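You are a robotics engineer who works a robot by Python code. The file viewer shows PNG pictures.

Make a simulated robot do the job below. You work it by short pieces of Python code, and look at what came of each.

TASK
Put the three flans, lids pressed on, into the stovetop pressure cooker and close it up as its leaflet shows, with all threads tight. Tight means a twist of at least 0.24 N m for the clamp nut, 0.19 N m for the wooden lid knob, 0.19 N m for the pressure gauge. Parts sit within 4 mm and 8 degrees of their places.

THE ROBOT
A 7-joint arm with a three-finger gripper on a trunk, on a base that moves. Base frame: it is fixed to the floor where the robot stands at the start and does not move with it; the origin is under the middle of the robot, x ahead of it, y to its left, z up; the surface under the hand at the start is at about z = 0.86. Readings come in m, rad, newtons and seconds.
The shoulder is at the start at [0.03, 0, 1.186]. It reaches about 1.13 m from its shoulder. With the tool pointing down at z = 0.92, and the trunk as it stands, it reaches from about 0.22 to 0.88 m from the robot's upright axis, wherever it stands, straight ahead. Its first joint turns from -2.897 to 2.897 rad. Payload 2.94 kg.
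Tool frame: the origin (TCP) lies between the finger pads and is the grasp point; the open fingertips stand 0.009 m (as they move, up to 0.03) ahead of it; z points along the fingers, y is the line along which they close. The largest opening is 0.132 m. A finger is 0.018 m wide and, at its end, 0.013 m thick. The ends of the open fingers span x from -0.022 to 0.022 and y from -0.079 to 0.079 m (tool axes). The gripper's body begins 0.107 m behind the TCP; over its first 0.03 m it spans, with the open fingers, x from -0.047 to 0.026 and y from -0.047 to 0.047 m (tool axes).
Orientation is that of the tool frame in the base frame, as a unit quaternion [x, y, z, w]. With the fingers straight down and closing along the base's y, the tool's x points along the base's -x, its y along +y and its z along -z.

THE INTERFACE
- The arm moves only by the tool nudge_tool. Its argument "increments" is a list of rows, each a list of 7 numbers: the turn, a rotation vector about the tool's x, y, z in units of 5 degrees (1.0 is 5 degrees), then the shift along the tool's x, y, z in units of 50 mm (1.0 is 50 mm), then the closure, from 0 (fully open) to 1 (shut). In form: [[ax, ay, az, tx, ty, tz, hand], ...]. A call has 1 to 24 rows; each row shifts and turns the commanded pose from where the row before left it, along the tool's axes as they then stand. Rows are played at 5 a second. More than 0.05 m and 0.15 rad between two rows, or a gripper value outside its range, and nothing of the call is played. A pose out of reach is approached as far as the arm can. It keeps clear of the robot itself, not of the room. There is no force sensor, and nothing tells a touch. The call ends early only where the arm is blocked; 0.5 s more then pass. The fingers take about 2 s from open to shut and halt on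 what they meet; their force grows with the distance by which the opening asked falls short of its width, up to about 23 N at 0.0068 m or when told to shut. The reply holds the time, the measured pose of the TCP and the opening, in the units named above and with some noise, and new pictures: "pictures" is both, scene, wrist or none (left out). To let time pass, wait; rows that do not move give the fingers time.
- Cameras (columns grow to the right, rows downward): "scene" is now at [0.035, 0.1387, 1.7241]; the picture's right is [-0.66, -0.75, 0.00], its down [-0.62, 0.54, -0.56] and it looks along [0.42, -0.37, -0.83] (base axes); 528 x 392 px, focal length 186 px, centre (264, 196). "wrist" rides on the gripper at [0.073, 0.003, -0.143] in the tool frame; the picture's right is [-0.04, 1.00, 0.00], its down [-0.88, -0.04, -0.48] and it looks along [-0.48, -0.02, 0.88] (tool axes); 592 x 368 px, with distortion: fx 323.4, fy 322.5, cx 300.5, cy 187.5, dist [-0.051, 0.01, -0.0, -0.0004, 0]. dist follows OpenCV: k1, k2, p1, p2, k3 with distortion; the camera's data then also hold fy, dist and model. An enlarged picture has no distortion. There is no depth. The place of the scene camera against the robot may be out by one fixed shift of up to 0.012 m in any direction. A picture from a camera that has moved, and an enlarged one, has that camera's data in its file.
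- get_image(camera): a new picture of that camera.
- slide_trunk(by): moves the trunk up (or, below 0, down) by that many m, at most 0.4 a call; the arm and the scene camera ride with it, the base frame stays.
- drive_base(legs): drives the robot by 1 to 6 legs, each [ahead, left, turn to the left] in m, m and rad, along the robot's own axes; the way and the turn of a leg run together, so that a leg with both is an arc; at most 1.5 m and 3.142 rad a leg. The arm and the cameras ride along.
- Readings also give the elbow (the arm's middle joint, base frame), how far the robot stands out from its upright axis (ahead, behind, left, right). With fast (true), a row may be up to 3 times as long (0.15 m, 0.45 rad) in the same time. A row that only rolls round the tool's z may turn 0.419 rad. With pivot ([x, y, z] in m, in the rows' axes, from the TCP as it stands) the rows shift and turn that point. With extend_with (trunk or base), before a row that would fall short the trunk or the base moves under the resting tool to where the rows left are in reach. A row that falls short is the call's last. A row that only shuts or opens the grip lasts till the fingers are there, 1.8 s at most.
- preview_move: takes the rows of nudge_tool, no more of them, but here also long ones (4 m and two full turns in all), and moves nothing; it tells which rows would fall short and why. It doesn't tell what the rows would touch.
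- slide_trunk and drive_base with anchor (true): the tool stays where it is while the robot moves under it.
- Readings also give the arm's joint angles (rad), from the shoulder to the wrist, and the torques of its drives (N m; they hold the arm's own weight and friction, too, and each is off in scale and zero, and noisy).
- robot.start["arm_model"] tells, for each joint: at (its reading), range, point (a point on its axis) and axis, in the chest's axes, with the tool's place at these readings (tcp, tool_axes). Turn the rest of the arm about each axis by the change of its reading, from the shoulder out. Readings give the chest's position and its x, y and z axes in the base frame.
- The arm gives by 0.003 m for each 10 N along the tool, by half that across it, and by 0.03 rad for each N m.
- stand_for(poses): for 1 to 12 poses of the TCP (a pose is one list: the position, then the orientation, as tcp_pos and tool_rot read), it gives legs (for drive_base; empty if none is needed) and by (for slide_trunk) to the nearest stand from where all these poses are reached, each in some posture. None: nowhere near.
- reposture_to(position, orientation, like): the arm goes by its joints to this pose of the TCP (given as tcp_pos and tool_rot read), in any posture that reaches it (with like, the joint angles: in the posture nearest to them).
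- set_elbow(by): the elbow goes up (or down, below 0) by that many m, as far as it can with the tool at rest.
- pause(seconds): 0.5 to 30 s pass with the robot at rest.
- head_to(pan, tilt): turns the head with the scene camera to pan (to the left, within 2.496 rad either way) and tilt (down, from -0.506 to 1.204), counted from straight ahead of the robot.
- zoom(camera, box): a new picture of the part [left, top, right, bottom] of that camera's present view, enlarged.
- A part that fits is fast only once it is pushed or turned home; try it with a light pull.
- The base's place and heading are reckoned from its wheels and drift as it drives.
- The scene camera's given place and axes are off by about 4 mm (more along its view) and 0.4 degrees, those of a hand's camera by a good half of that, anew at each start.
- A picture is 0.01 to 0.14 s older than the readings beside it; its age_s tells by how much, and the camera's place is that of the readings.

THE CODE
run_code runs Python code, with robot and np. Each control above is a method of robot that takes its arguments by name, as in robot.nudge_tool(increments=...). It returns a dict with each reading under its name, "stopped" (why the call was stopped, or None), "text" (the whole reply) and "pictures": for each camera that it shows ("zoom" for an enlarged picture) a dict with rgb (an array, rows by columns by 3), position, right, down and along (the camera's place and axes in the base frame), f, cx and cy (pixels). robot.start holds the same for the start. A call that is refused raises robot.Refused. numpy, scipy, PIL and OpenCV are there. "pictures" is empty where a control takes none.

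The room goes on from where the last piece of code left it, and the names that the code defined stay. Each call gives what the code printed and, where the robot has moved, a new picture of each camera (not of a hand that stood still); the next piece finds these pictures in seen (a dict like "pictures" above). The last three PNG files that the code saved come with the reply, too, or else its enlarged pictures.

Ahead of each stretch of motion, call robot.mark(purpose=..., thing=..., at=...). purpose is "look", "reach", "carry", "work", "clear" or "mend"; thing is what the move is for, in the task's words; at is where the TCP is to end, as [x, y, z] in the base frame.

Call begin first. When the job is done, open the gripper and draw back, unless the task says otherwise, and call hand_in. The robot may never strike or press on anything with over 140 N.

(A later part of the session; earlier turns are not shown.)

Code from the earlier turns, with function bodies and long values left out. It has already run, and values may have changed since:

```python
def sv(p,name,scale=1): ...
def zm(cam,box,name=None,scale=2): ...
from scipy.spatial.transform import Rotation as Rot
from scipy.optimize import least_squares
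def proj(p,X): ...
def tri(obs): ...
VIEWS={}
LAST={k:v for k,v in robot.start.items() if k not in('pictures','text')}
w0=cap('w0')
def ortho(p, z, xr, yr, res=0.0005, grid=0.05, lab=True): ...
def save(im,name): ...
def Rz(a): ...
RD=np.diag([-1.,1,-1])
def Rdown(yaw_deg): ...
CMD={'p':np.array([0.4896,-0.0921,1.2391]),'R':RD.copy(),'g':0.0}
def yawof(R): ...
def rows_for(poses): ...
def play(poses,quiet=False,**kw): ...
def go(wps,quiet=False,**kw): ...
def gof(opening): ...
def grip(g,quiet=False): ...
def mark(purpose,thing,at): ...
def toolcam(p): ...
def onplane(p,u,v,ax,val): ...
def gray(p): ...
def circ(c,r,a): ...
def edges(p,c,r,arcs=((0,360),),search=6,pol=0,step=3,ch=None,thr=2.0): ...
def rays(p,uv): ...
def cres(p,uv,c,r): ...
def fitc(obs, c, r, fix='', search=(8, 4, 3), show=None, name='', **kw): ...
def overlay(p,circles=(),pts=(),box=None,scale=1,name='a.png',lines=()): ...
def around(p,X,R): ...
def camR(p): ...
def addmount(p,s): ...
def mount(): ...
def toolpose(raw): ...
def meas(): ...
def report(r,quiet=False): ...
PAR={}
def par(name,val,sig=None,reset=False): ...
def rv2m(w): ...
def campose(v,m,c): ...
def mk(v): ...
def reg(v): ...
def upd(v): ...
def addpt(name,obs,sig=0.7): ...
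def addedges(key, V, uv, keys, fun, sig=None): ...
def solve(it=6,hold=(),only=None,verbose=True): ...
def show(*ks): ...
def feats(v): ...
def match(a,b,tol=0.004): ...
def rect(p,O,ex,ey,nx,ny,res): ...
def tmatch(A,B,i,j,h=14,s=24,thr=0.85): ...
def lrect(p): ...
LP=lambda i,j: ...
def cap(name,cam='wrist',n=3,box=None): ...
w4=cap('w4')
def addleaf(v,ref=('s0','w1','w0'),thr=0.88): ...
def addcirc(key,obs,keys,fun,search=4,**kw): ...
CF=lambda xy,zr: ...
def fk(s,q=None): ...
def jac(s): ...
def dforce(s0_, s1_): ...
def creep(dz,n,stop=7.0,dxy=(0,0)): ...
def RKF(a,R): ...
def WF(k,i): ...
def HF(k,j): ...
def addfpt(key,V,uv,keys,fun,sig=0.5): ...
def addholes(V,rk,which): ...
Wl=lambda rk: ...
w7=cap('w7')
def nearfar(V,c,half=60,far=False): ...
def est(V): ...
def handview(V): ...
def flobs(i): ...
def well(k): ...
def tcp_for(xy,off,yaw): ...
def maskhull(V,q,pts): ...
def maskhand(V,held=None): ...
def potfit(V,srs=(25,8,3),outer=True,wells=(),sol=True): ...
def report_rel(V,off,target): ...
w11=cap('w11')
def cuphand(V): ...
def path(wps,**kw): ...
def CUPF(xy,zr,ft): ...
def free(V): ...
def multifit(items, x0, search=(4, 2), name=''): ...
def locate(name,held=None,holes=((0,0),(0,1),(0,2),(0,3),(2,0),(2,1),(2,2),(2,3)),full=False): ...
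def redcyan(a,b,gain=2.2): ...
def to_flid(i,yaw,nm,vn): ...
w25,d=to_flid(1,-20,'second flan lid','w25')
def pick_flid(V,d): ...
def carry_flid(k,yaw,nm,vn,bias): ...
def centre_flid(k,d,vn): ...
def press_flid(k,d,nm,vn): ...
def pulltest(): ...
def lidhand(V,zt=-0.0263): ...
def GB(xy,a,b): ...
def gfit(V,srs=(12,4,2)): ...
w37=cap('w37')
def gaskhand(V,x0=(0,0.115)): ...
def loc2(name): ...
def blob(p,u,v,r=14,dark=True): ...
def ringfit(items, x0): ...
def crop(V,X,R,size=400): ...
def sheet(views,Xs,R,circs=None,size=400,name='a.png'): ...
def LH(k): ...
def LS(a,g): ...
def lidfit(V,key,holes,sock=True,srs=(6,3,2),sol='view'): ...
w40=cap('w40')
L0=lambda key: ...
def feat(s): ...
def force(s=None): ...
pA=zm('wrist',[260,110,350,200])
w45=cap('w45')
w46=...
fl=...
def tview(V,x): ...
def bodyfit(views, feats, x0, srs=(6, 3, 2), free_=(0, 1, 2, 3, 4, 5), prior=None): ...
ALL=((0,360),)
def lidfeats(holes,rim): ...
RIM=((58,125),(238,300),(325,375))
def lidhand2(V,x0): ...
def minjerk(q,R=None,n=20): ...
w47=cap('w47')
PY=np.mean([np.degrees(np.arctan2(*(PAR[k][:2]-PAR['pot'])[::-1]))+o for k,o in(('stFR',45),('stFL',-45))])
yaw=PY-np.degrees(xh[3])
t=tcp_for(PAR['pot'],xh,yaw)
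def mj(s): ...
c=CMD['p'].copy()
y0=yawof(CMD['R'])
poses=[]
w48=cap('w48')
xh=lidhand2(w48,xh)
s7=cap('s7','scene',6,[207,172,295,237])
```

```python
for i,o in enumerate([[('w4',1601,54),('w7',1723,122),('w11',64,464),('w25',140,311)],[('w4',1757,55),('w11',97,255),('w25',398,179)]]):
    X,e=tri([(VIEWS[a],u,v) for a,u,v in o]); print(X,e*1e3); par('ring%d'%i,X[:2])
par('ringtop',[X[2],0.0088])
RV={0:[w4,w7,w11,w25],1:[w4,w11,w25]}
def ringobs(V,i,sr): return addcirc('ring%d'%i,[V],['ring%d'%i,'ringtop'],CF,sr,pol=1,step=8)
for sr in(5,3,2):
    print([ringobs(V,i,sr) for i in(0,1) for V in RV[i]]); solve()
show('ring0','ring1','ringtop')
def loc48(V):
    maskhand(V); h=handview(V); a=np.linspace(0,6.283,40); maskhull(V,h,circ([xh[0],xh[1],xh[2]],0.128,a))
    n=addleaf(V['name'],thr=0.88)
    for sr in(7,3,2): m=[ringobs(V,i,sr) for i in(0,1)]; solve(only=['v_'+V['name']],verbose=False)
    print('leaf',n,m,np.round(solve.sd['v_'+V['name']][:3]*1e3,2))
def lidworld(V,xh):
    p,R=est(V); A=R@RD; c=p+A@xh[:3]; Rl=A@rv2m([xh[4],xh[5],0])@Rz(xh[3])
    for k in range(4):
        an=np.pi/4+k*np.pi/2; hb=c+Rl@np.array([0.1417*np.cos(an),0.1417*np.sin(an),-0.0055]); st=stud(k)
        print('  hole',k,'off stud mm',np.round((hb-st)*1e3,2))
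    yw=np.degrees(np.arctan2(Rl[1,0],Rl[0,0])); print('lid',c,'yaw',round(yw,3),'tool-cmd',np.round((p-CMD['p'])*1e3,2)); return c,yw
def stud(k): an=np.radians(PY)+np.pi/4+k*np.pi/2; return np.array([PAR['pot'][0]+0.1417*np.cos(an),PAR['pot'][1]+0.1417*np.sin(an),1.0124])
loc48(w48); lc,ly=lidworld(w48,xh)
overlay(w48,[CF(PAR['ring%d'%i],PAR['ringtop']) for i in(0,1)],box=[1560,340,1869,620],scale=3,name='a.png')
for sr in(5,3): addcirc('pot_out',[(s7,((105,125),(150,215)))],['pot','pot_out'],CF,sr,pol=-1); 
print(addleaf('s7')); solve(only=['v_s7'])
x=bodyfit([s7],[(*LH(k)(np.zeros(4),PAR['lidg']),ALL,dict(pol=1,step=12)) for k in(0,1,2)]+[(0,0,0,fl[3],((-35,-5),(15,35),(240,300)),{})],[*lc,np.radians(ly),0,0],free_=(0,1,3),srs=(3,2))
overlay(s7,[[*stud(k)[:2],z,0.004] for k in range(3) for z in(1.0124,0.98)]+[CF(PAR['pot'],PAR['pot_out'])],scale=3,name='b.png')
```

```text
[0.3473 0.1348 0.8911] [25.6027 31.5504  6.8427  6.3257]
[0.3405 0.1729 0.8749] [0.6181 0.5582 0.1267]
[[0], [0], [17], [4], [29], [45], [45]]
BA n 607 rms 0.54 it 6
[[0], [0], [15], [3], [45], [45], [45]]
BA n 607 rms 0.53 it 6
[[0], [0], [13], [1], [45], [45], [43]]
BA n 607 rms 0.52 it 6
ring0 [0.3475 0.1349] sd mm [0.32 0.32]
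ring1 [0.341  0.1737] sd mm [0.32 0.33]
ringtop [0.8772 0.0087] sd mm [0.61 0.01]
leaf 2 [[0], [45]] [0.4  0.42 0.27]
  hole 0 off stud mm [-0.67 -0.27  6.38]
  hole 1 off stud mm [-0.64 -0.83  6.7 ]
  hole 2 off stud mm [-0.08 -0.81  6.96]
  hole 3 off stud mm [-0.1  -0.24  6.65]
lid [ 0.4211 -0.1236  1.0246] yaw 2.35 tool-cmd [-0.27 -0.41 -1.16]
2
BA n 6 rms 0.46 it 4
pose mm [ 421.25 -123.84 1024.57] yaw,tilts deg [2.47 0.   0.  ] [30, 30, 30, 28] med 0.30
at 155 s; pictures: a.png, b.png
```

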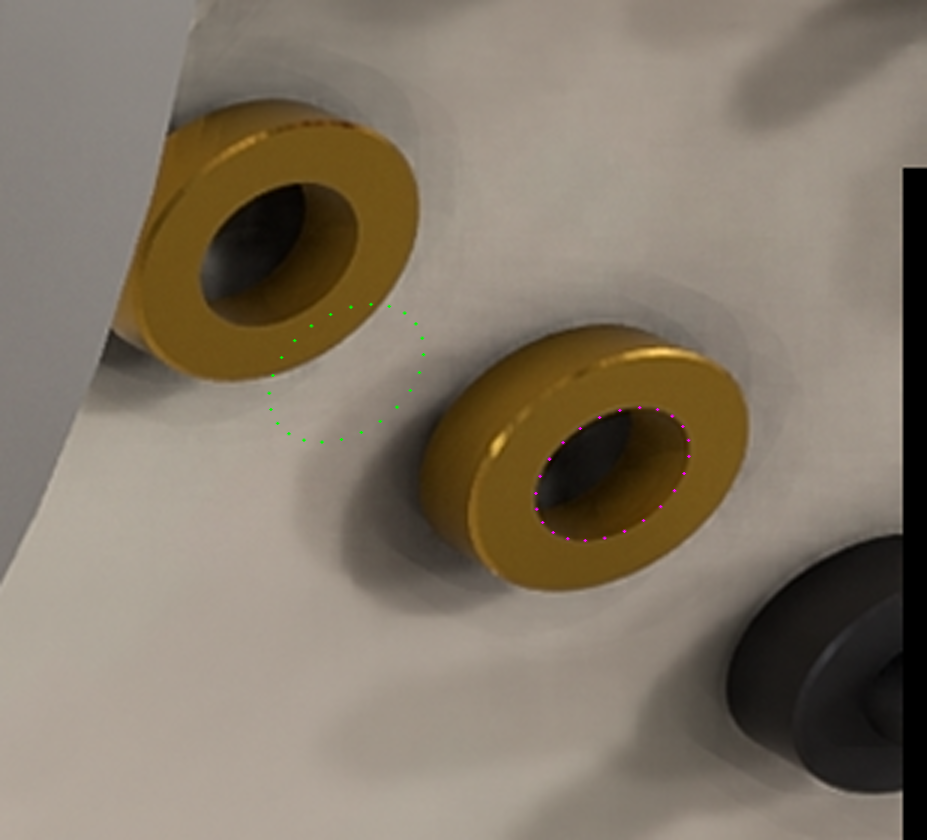

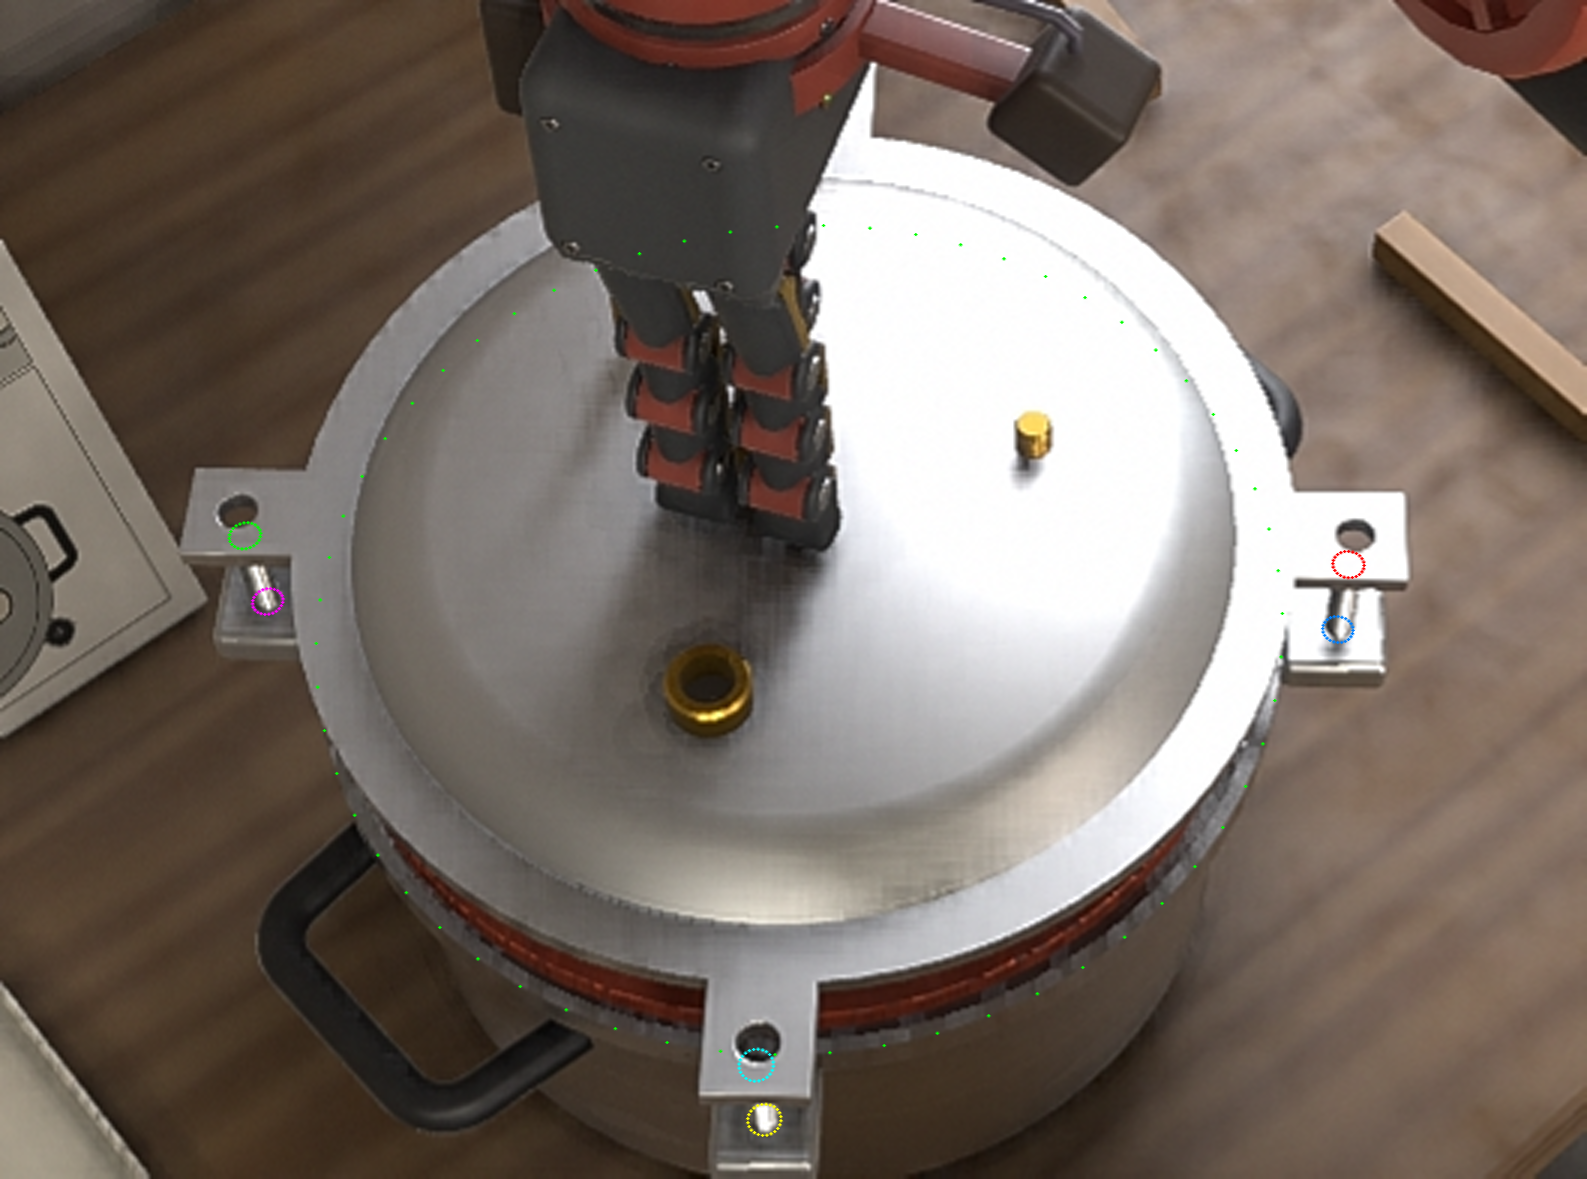

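```python
import inspect
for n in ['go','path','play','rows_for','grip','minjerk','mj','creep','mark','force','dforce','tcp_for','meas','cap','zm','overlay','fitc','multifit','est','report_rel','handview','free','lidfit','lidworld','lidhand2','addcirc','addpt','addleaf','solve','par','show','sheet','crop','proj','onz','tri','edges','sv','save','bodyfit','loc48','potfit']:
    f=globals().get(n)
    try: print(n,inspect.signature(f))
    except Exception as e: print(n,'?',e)
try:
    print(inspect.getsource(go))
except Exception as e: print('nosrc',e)
print(CMD); print({k:v for k,v in LAST.items() if k not in('pictures','text')})
print(force())
print(list(VIEWS.keys()))
print(PAR)
```

```text
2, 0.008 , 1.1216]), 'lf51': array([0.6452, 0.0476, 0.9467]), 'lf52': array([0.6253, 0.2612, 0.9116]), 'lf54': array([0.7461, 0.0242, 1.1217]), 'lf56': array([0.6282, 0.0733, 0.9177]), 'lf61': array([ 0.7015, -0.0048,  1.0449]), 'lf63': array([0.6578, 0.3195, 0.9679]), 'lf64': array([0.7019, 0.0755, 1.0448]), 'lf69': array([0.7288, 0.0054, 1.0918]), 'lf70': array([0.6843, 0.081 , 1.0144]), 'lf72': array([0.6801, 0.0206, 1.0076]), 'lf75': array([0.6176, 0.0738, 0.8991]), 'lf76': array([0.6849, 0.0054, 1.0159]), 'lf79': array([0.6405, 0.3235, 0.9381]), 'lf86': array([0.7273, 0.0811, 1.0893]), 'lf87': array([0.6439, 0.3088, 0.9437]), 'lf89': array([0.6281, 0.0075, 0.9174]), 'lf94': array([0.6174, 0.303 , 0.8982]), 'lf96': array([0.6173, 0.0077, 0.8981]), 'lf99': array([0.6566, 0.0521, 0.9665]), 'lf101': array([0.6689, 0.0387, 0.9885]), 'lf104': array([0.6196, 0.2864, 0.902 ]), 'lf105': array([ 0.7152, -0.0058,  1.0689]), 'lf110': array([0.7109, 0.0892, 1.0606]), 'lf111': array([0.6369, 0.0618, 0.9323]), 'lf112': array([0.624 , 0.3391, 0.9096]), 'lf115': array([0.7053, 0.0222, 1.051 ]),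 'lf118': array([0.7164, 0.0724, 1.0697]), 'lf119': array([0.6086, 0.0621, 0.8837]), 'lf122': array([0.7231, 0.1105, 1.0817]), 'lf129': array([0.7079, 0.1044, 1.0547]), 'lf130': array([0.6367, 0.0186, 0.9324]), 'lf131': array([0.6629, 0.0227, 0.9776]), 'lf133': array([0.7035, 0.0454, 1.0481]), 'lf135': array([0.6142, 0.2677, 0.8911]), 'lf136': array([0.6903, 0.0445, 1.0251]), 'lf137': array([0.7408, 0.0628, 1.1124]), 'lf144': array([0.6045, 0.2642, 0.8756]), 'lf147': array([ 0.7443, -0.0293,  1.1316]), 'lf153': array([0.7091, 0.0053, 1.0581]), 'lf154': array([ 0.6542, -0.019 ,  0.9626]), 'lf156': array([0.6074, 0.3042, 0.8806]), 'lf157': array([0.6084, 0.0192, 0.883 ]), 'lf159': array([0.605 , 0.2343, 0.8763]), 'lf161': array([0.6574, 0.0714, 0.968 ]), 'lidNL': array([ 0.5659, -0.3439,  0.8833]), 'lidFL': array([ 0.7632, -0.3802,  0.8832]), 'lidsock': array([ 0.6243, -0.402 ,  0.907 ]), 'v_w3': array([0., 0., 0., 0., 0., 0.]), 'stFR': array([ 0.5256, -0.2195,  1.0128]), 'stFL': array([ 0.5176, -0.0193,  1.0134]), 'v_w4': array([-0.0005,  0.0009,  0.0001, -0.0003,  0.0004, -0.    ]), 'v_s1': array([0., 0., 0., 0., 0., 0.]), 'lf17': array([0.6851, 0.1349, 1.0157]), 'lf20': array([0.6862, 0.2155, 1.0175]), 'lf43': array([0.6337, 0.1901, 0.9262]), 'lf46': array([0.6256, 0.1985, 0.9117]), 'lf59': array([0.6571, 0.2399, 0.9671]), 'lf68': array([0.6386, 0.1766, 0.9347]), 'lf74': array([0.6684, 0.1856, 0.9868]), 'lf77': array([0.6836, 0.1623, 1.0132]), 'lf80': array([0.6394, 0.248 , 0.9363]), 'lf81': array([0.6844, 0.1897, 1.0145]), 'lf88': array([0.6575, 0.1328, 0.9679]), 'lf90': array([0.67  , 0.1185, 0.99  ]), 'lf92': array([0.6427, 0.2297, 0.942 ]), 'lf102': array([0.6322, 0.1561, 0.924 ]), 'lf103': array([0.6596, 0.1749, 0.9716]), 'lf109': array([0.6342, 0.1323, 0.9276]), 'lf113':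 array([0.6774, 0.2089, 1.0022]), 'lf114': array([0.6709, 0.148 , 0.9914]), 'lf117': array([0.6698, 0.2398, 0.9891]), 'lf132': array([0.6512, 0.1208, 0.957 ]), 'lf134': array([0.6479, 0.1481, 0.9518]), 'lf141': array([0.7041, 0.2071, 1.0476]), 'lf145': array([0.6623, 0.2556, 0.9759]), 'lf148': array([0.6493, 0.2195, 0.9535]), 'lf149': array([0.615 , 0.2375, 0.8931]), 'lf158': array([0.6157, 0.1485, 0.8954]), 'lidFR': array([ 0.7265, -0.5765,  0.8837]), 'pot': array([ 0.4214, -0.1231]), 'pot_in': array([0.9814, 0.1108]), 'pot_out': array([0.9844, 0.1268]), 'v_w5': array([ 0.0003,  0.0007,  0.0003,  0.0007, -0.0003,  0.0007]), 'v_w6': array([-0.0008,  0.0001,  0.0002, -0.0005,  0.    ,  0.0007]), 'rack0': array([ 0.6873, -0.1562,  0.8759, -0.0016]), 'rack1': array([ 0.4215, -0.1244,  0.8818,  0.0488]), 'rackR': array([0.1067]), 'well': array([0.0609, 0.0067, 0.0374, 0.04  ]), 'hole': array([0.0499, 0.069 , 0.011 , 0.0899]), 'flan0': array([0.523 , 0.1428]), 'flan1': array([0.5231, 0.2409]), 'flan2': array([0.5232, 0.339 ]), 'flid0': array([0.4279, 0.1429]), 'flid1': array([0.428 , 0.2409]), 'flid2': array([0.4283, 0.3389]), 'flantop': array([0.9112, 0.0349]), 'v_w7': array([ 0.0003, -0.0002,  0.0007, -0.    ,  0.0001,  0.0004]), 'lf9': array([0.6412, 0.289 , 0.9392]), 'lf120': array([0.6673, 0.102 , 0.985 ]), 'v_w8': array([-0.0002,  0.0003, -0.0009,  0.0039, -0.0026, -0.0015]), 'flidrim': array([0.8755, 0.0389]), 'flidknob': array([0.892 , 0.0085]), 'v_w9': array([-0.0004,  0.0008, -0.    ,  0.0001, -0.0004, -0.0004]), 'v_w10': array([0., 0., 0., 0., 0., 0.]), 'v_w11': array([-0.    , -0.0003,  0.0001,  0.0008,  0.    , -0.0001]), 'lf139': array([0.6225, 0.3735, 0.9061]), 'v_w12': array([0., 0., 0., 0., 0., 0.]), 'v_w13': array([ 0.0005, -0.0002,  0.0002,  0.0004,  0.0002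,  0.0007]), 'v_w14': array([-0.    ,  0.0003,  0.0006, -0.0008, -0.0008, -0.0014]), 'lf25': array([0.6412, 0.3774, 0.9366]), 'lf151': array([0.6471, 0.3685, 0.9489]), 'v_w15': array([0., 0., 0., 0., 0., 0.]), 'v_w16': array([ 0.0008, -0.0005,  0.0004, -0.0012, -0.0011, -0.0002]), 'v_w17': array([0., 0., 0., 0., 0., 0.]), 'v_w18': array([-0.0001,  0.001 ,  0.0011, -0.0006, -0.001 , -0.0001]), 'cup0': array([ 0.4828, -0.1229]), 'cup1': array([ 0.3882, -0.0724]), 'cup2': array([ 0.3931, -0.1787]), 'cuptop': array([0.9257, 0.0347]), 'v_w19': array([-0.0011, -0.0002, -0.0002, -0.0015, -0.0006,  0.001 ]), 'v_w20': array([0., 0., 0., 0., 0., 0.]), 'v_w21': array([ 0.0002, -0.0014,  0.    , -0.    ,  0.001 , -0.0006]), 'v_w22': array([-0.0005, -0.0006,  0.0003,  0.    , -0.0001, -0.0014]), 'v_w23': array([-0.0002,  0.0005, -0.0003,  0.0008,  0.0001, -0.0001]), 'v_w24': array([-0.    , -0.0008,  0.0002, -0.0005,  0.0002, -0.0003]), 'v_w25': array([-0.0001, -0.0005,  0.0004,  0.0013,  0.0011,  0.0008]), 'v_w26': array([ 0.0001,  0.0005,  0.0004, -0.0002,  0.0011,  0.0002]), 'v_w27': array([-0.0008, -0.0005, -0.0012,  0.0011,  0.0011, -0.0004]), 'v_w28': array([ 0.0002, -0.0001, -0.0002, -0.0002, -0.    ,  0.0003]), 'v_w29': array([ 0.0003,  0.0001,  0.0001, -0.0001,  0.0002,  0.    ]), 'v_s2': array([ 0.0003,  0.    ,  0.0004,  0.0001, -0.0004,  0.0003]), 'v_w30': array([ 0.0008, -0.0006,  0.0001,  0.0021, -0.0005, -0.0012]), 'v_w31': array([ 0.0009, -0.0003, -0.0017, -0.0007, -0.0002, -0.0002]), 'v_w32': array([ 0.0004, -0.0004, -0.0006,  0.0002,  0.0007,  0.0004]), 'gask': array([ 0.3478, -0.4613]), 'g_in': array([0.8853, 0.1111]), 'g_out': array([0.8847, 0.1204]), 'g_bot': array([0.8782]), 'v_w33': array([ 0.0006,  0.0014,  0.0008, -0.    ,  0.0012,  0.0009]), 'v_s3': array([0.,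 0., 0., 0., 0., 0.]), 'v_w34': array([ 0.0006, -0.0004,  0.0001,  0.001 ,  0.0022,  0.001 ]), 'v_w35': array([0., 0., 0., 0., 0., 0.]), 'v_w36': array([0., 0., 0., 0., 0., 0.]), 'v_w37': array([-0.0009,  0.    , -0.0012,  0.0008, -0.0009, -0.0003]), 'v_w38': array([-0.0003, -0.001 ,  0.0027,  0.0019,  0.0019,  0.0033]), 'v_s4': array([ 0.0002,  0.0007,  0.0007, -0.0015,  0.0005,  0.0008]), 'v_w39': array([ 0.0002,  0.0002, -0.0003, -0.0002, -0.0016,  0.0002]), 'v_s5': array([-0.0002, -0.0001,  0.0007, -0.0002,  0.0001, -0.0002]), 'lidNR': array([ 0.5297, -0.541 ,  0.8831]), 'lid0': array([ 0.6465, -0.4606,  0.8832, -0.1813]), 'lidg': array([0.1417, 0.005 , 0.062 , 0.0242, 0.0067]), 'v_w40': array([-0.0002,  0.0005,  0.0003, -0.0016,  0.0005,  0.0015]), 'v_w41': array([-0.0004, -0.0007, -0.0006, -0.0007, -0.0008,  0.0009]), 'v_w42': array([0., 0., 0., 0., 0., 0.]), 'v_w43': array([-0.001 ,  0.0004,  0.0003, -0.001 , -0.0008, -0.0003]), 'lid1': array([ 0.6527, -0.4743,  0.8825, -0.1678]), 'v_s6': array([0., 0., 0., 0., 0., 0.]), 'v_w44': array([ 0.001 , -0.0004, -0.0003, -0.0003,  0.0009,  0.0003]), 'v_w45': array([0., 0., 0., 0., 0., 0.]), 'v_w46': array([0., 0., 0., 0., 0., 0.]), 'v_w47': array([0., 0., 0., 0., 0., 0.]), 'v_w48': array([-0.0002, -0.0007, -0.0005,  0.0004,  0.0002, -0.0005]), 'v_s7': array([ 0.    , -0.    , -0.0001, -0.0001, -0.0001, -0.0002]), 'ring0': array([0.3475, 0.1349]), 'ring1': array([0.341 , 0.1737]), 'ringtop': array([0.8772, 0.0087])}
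at 155 s; pictures: none, as the robot has not moved
```

```python
import inspect
print(CMD); print({k:v for k,v in LAST.items() if k not in('pictures','text')})
print(force())
print(list(VIEWS.keys()))
```

```text
{'p': array([ 0.427 , -0.1196,  1.065 ]), 'R': array([[-0.8541, -0.5201,  0.    ],
       [-0.5201,  0.8541,  0.    ],
       [ 0.    ,  0.    , -1.    ]]), 'g': 1.0}
{'stopped': None, 'clock': 154.5, 'tcp_pos': [0.4263, -0.1193, 1.0624], 'tool_rot': [-0.272, 0.962, 0.0, -0.001], 'opening': 0.0077, 'joint angles': [0.295, -0.166, 0.567, 1.958, 0.002, 0.778, -0.845], 'joint torques': [-0.06, -19.79, -21.83, -14.54, -0.02, 0.23, 0.16], 'elbow': [0.1142, -0.0265, 1.598], 'trunk travel left (down, up)': [-0.25, 0.29], 'robot x, y, heading': [0.0008, 0.0019, 0.005], 'stands out': [0.488, 0.27, 0.27, 0.27], 'chest position': [0.0041, 0.0005, 1.1862], 'chest axes': [[1.0, 0.0, -0.0037], [0.0, 1.0, 0.0001], [0.0037, -0.0001, 1.0]], 'head pan, tilt': [-0.717, 0.969], 'arm_model': {'at': [0.19932, -0.07784, 0.26337, 1.75632, 0.00035, 1.19747, -0.19949], 'range': [[-2.86234, 2.86234], [-1.46608, 2.05949], [-0.45379, 1.65806], [0.03491, 2.56563], [-2.86234, 2.86234], [-2.00713, 2.00713], [-3.00197, 3.00197]], 'point': [[0.0268, -0.0004, -0.1768], [0.0262, -0.0005, 0.0012], [0.0085, 0.0029, 0.224], [0.0883, -0.0134, 0.4364], [0.2238, -0.0408, 0.4276], [0.4805, -0.0925, 0.3266], [0.4809, -0.0925, 0.2566]], 'axis': [[0.0032, 0.0004, -1.0], [0.198, 0.9802, 0.001], [0.198, 0.9802, 0.001], [0.198, 0.9802, 0.001], [0.9146, -0.1843, -0.3599], [0.1981, 0.9802, 0.0014], [0.0054, 0.0003, -1.0]], 'slides': [False, False, False, False, False, False, False], 'tcp': [0.482, -0.0925, 0.0586], 'tool_axes': [[-1.0, -0.0001, -0.0054], [-0.0001, 1.0, 0.0003], [0.0054, 0.0003, -1.0]]}, "joints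 allow a turn about the tool's z of": [3.84, -2.094]}
[ 0.7824 -0.3679 -9.4644]
['w0', 's0', 'w1', 'w2', 'w3', 'w4', 's1', 'w5', 'w6', 'w7', 'w8', 'w9', 'w10', 'w11', 'w12', 'w13', 'w14', 'w15', 'w16', 'w17', 'w18', 'w19', 'w20', 'w21', 'w22', 'w23', 'w24', 'w25', 'w26', 'w27', 'w28', 'w29', 's2', 'w30', 'w31', 'w32', 'w33', 's3', 'w34', 'w35', 'w36', 'w37', 's4', 'w38', 'w39', 's5', 'w40', 'w41', 'w42', 'w43', 's6', 'w44', 'w45', 'w46', 'w47', 'w48', 's7']
at 155 s; pictures: none, as the robot has not moved
```

```python
mark('carry','pot lid',[0.4272,-0.1191,1.033])
R1=Rdown(31.16)
r=play(minjerk([0.4272,-0.1191,1.053],R1,n=6)); print(force())
V=cap('w49'); sv(V,'a.png')
print(lidworld(V,xh))
```

```text
t=155.8 p [ 0.4275 -0.12    1.054 ] err [ 0.3 -0.9  1. ] rd [-0.4  0.7 -1.5] rot [ 0.04 -0.   -0.13] yaw 31.0 open 0.0077 q7 -0.84 tq [0.56, -20.08, -21.85, -13.98, -0.16, 0.08, 0.28] 
[ 0.6379  0.5972 -8.8348]
  hole 0 off stud mm [ 1.   -1.02 -3.23]
  hole 1 off stud mm [ 0.96  0.08 -2.95]
  hole 2 off stud mm [-0.14  0.04 -3.04]
  hole 3 off stud mm [-0.1  -1.06 -3.32]
lid [ 0.4219 -0.1235  1.0148] yaw 1.874 tool-cmd [ 0.35 -0.95  1.04]
(array([ 0.4219, -0.1235,  1.0148]), np.float64(1.8736322590016166))
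at 156 s; pictures: scene, wrist, a.png
```

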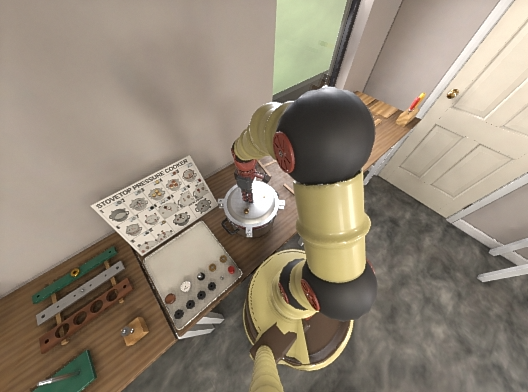

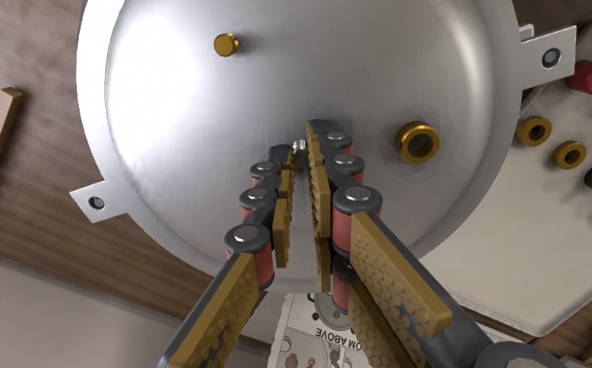

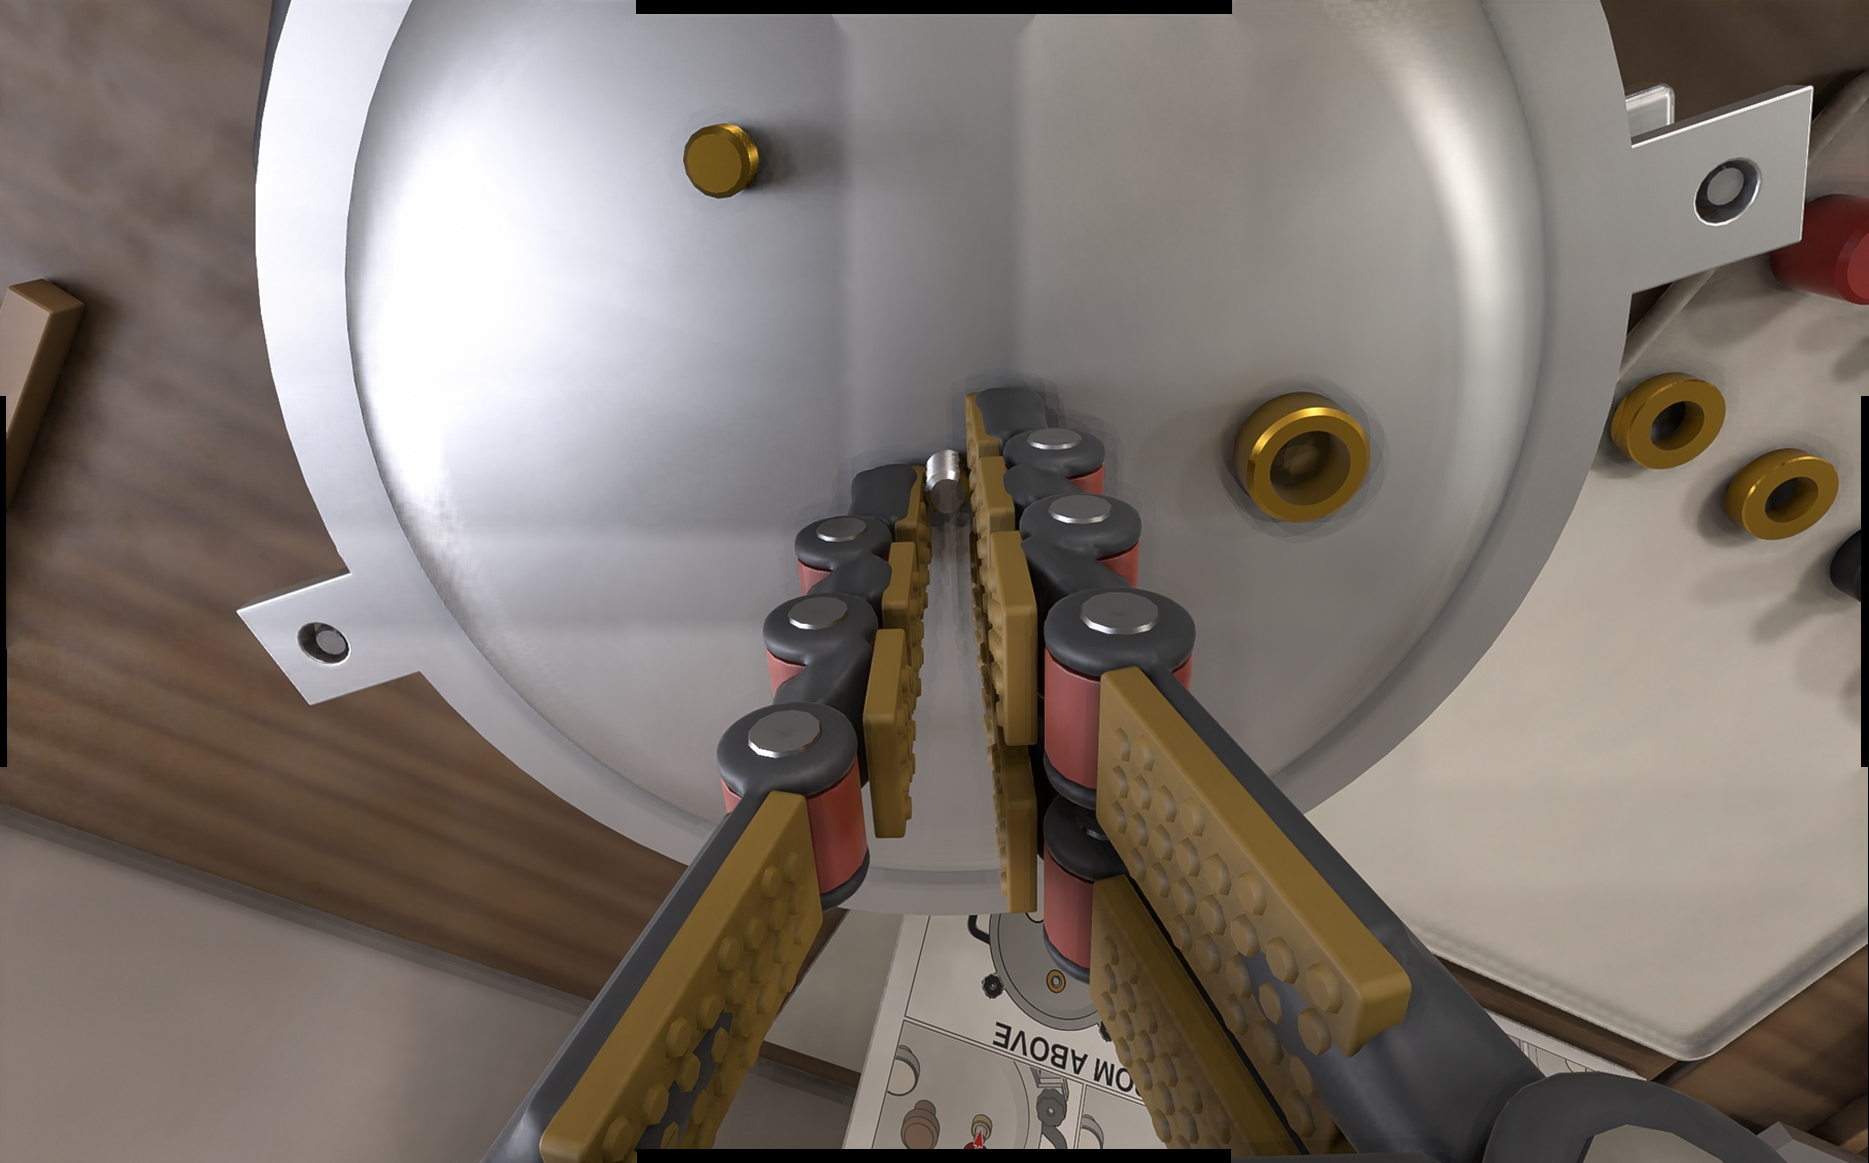

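```python
R1=Rdown(31.3)
r=play(minjerk([0.4270,-0.1188,1.037],R1,n=7)); print(force())
if force()[2]<-6:
    r=play(minjerk([0.4270,-0.1188,1.0315],R1,n=4)); print(force())
V=cap('w50'); sv(V,'a.png',0.7)
print(lidworld(V,xh))
```

```text
t=157.5 p [ 0.4273 -0.1201  1.0364] err [ 0.3 -1.3 -0.6] rd [-0.1  2.3  0.1] rot [ 0.06 -0.14 -0.34] yaw 31.0 open 0.0077 q7 -0.84 tq [0.75, -19.06, -21.71, -14.12, -0.03, 0.19, 0.31] 
[ 0.5106  0.1052 -8.7784]
t=158.4 p [ 0.4256 -0.1199  1.0337] err [-1.4 -1.1  2.2] rd [ 0.8  0.7 -0.8] rot [-0.03 -0.09 -0.33] yaw 31.0 open 0.0077 q7 -0.84 tq [0.65, -17.28, -19.41, -12.29, 0.0, 0.15, 0.19] 
[ 0.3804 -0.0588 -3.4718]
Traceback (most recent call last):
  File "code84", line 5, in <module>
    V=cap('w50'); sv(V,'a.png',0.7)
                  ~~^^^^^^^^^^^^^^^
  File "code1", line 8, in sv
    if scale!=1: im=im.resize((im.width*scale,im.height*scale),Image.LANCZOS)
                    ~~~~~~~~~^^^^^^^^^^^^^^^^^^^^^^^^^^^^^^^^^^^^^^^^^^^^^^^^
TypeError: 'float' object cannot be interpreted as an integer
at 158 s; pictures: scene, wrist, 1048_zoom.png, 1049_zoom.png, 1050_zoom.png
```

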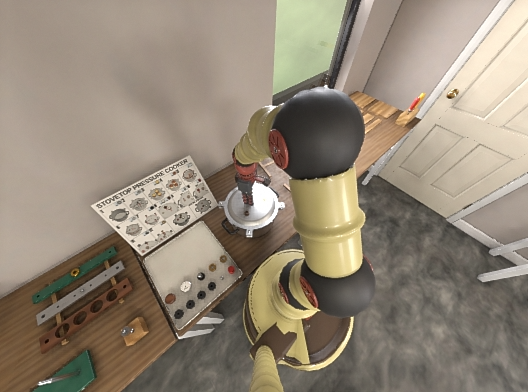

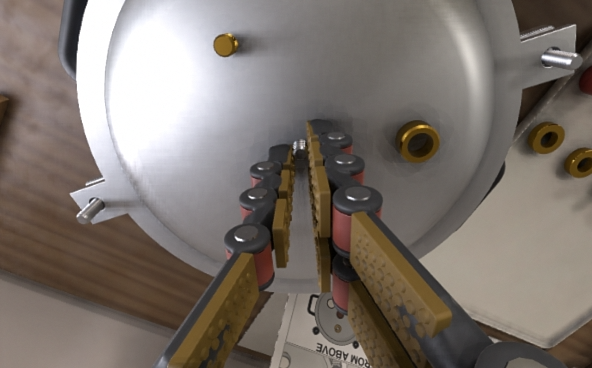

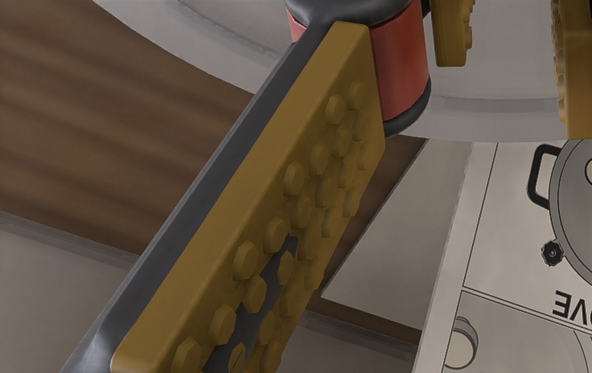

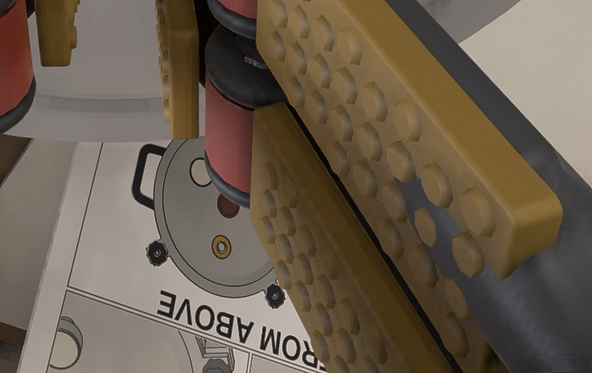

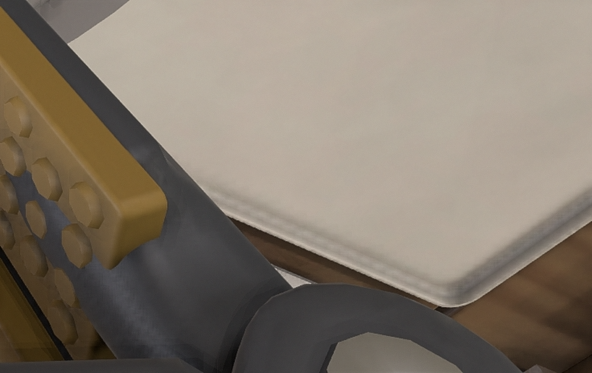

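```python
r=play(minjerk([0.4270,-0.1188,1.0282],R1,n=3)); print(force())
V=cap('w50'); print(lidworld(V,xh))
S=cap('s8','scene',6,[150,255,245,330]); sv(S,'a.png',1); print(S['rgb'].shape)
```

```text
t=159.5 p [ 0.427  -0.1201  1.0331] err [-0.  -1.3  4.9] rd [-0.5  0.9 -0.3] rot [-0.12  0.11  0.06] yaw 31.4 open 0.0077 q7 -0.84 tq [0.29, -13.03, -16.06, -9.67, -0.05, -0.38, 0.18] 
[-1.3283  0.5339  6.9832]
  hole 0 off stud mm [ -0.23  -0.66 -24.64]
  hole 1 off stud mm [ -0.23  -0.7  -23.93]
  hole 2 off stud mm [ -0.19  -0.7  -23.47]
  hole 3 off stud mm [ -0.19  -0.66 -24.17]
lid [ 0.4213 -0.1237  0.9938] yaw 2.201 tool-cmd [-0.02 -1.28  4.9 ]
(array([ 0.4213, -0.1237,  0.9938]), np.float64(2.200708372061389))
(451, 570, 3)
at 159 s; pictures: scene, wrist, a.png
```

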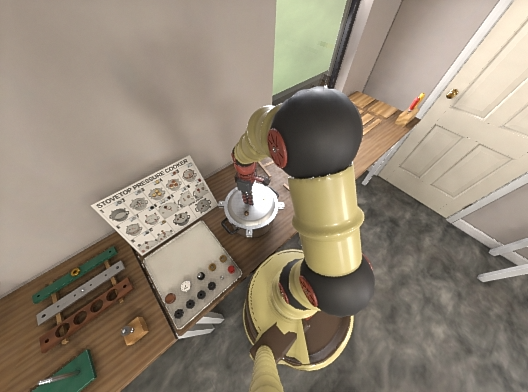

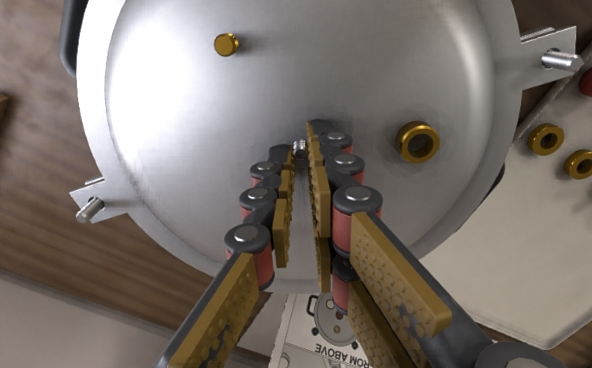

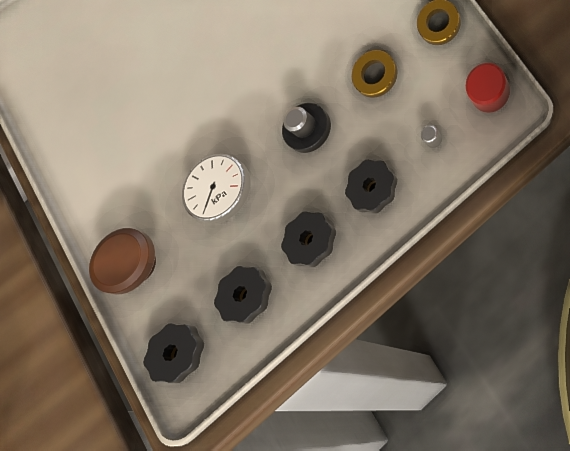

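```python
def vis(V,X,m=20):
    u=proj(V,np.array(X)); h,w=V['rgb'].shape[:2]; d=(np.array(X)-V['position'])@V['along']
    return d>0 and m<u[0]<w-m and m<u[1]<h-m
for X in [(0.279,0.22,0.885),(0.279,0.37,0.885),(0.345,0.37,0.89),(0.345,0.30,0.89),(0.345,0.234,0.89),(0.278,0.17,0.88),(0.278,0.12,0.88)]:
    print(X,[(k,int(V['f']/np.linalg.norm(np.array(X)-V['position'])),int(np.degrees(np.arccos((V['position']-X)[2]/np.linalg.norm(np.array(X)-V['position']))))) for k,V in VIEWS.items() if vis(V,X)])
```

```text
(0.279, 0.22, 0.885) [('s0', 1043, 16), ('s8', 1251, 16)]
(0.279, 0.37, 0.885) [('s0', 1014, 21), ('s8', 1216, 21)]
(0.345, 0.37, 0.89) [('s0', 998, 24), ('w7', 2463, 55), ('w29', 5432, 20), ('s8', 1197, 24)]
(0.345, 0.3, 0.89) [('s0', 1014, 22), ('w7', 2809, 49), ('s8', 1216, 22)]
(0.345, 0.234, 0.89) [('s0', 1024, 20), ('w7', 3157, 43), ('w25', 5687, 12), ('s8', 1228, 20)]
(0.278, 0.17, 0.88) [('s0', 1042, 15), ('w9', 2081, 63), ('s8', 1249, 15)]
(0.278, 0.12, 0.88) [('s0', 1042, 15), ('w9', 2294, 60), ('w48', 2233, 41), ('w49', 2271, 42), ('s8', 1249, 15)]
at 159 s; pictures: none, as the robot has not moved
```

```python
S=cap('s8','scene',6,[88,152,295,335]); print(S['rgb'].shape)
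print(addleaf('s8'))
solve(only=['v_s8']); print(PAR['v_s8'])
im=np.hstack([crop(VIEWS['w7'],np.array([0.345,0.30,0.885]),0.1,700)['rgb'],crop(VIEWS['w9'],np.array([0.29,0.16,0.88]),0.08,700)['rgb']]); save(im,'a.png')
save(VIEWS['w1']['rgb'][::-1,::-1],'b.png')
save(VIEWS['w0']['rgb'][::-1,::-1],'c.png')
```

```text
(1099, 1243, 3)
149
BA n 6 rms 2.47 it 6
[-0.0019 -0.0001  0.0069  0.0032  0.0001 -0.0086]
at 159 s; pictures: a.png, b.png, c.png
```

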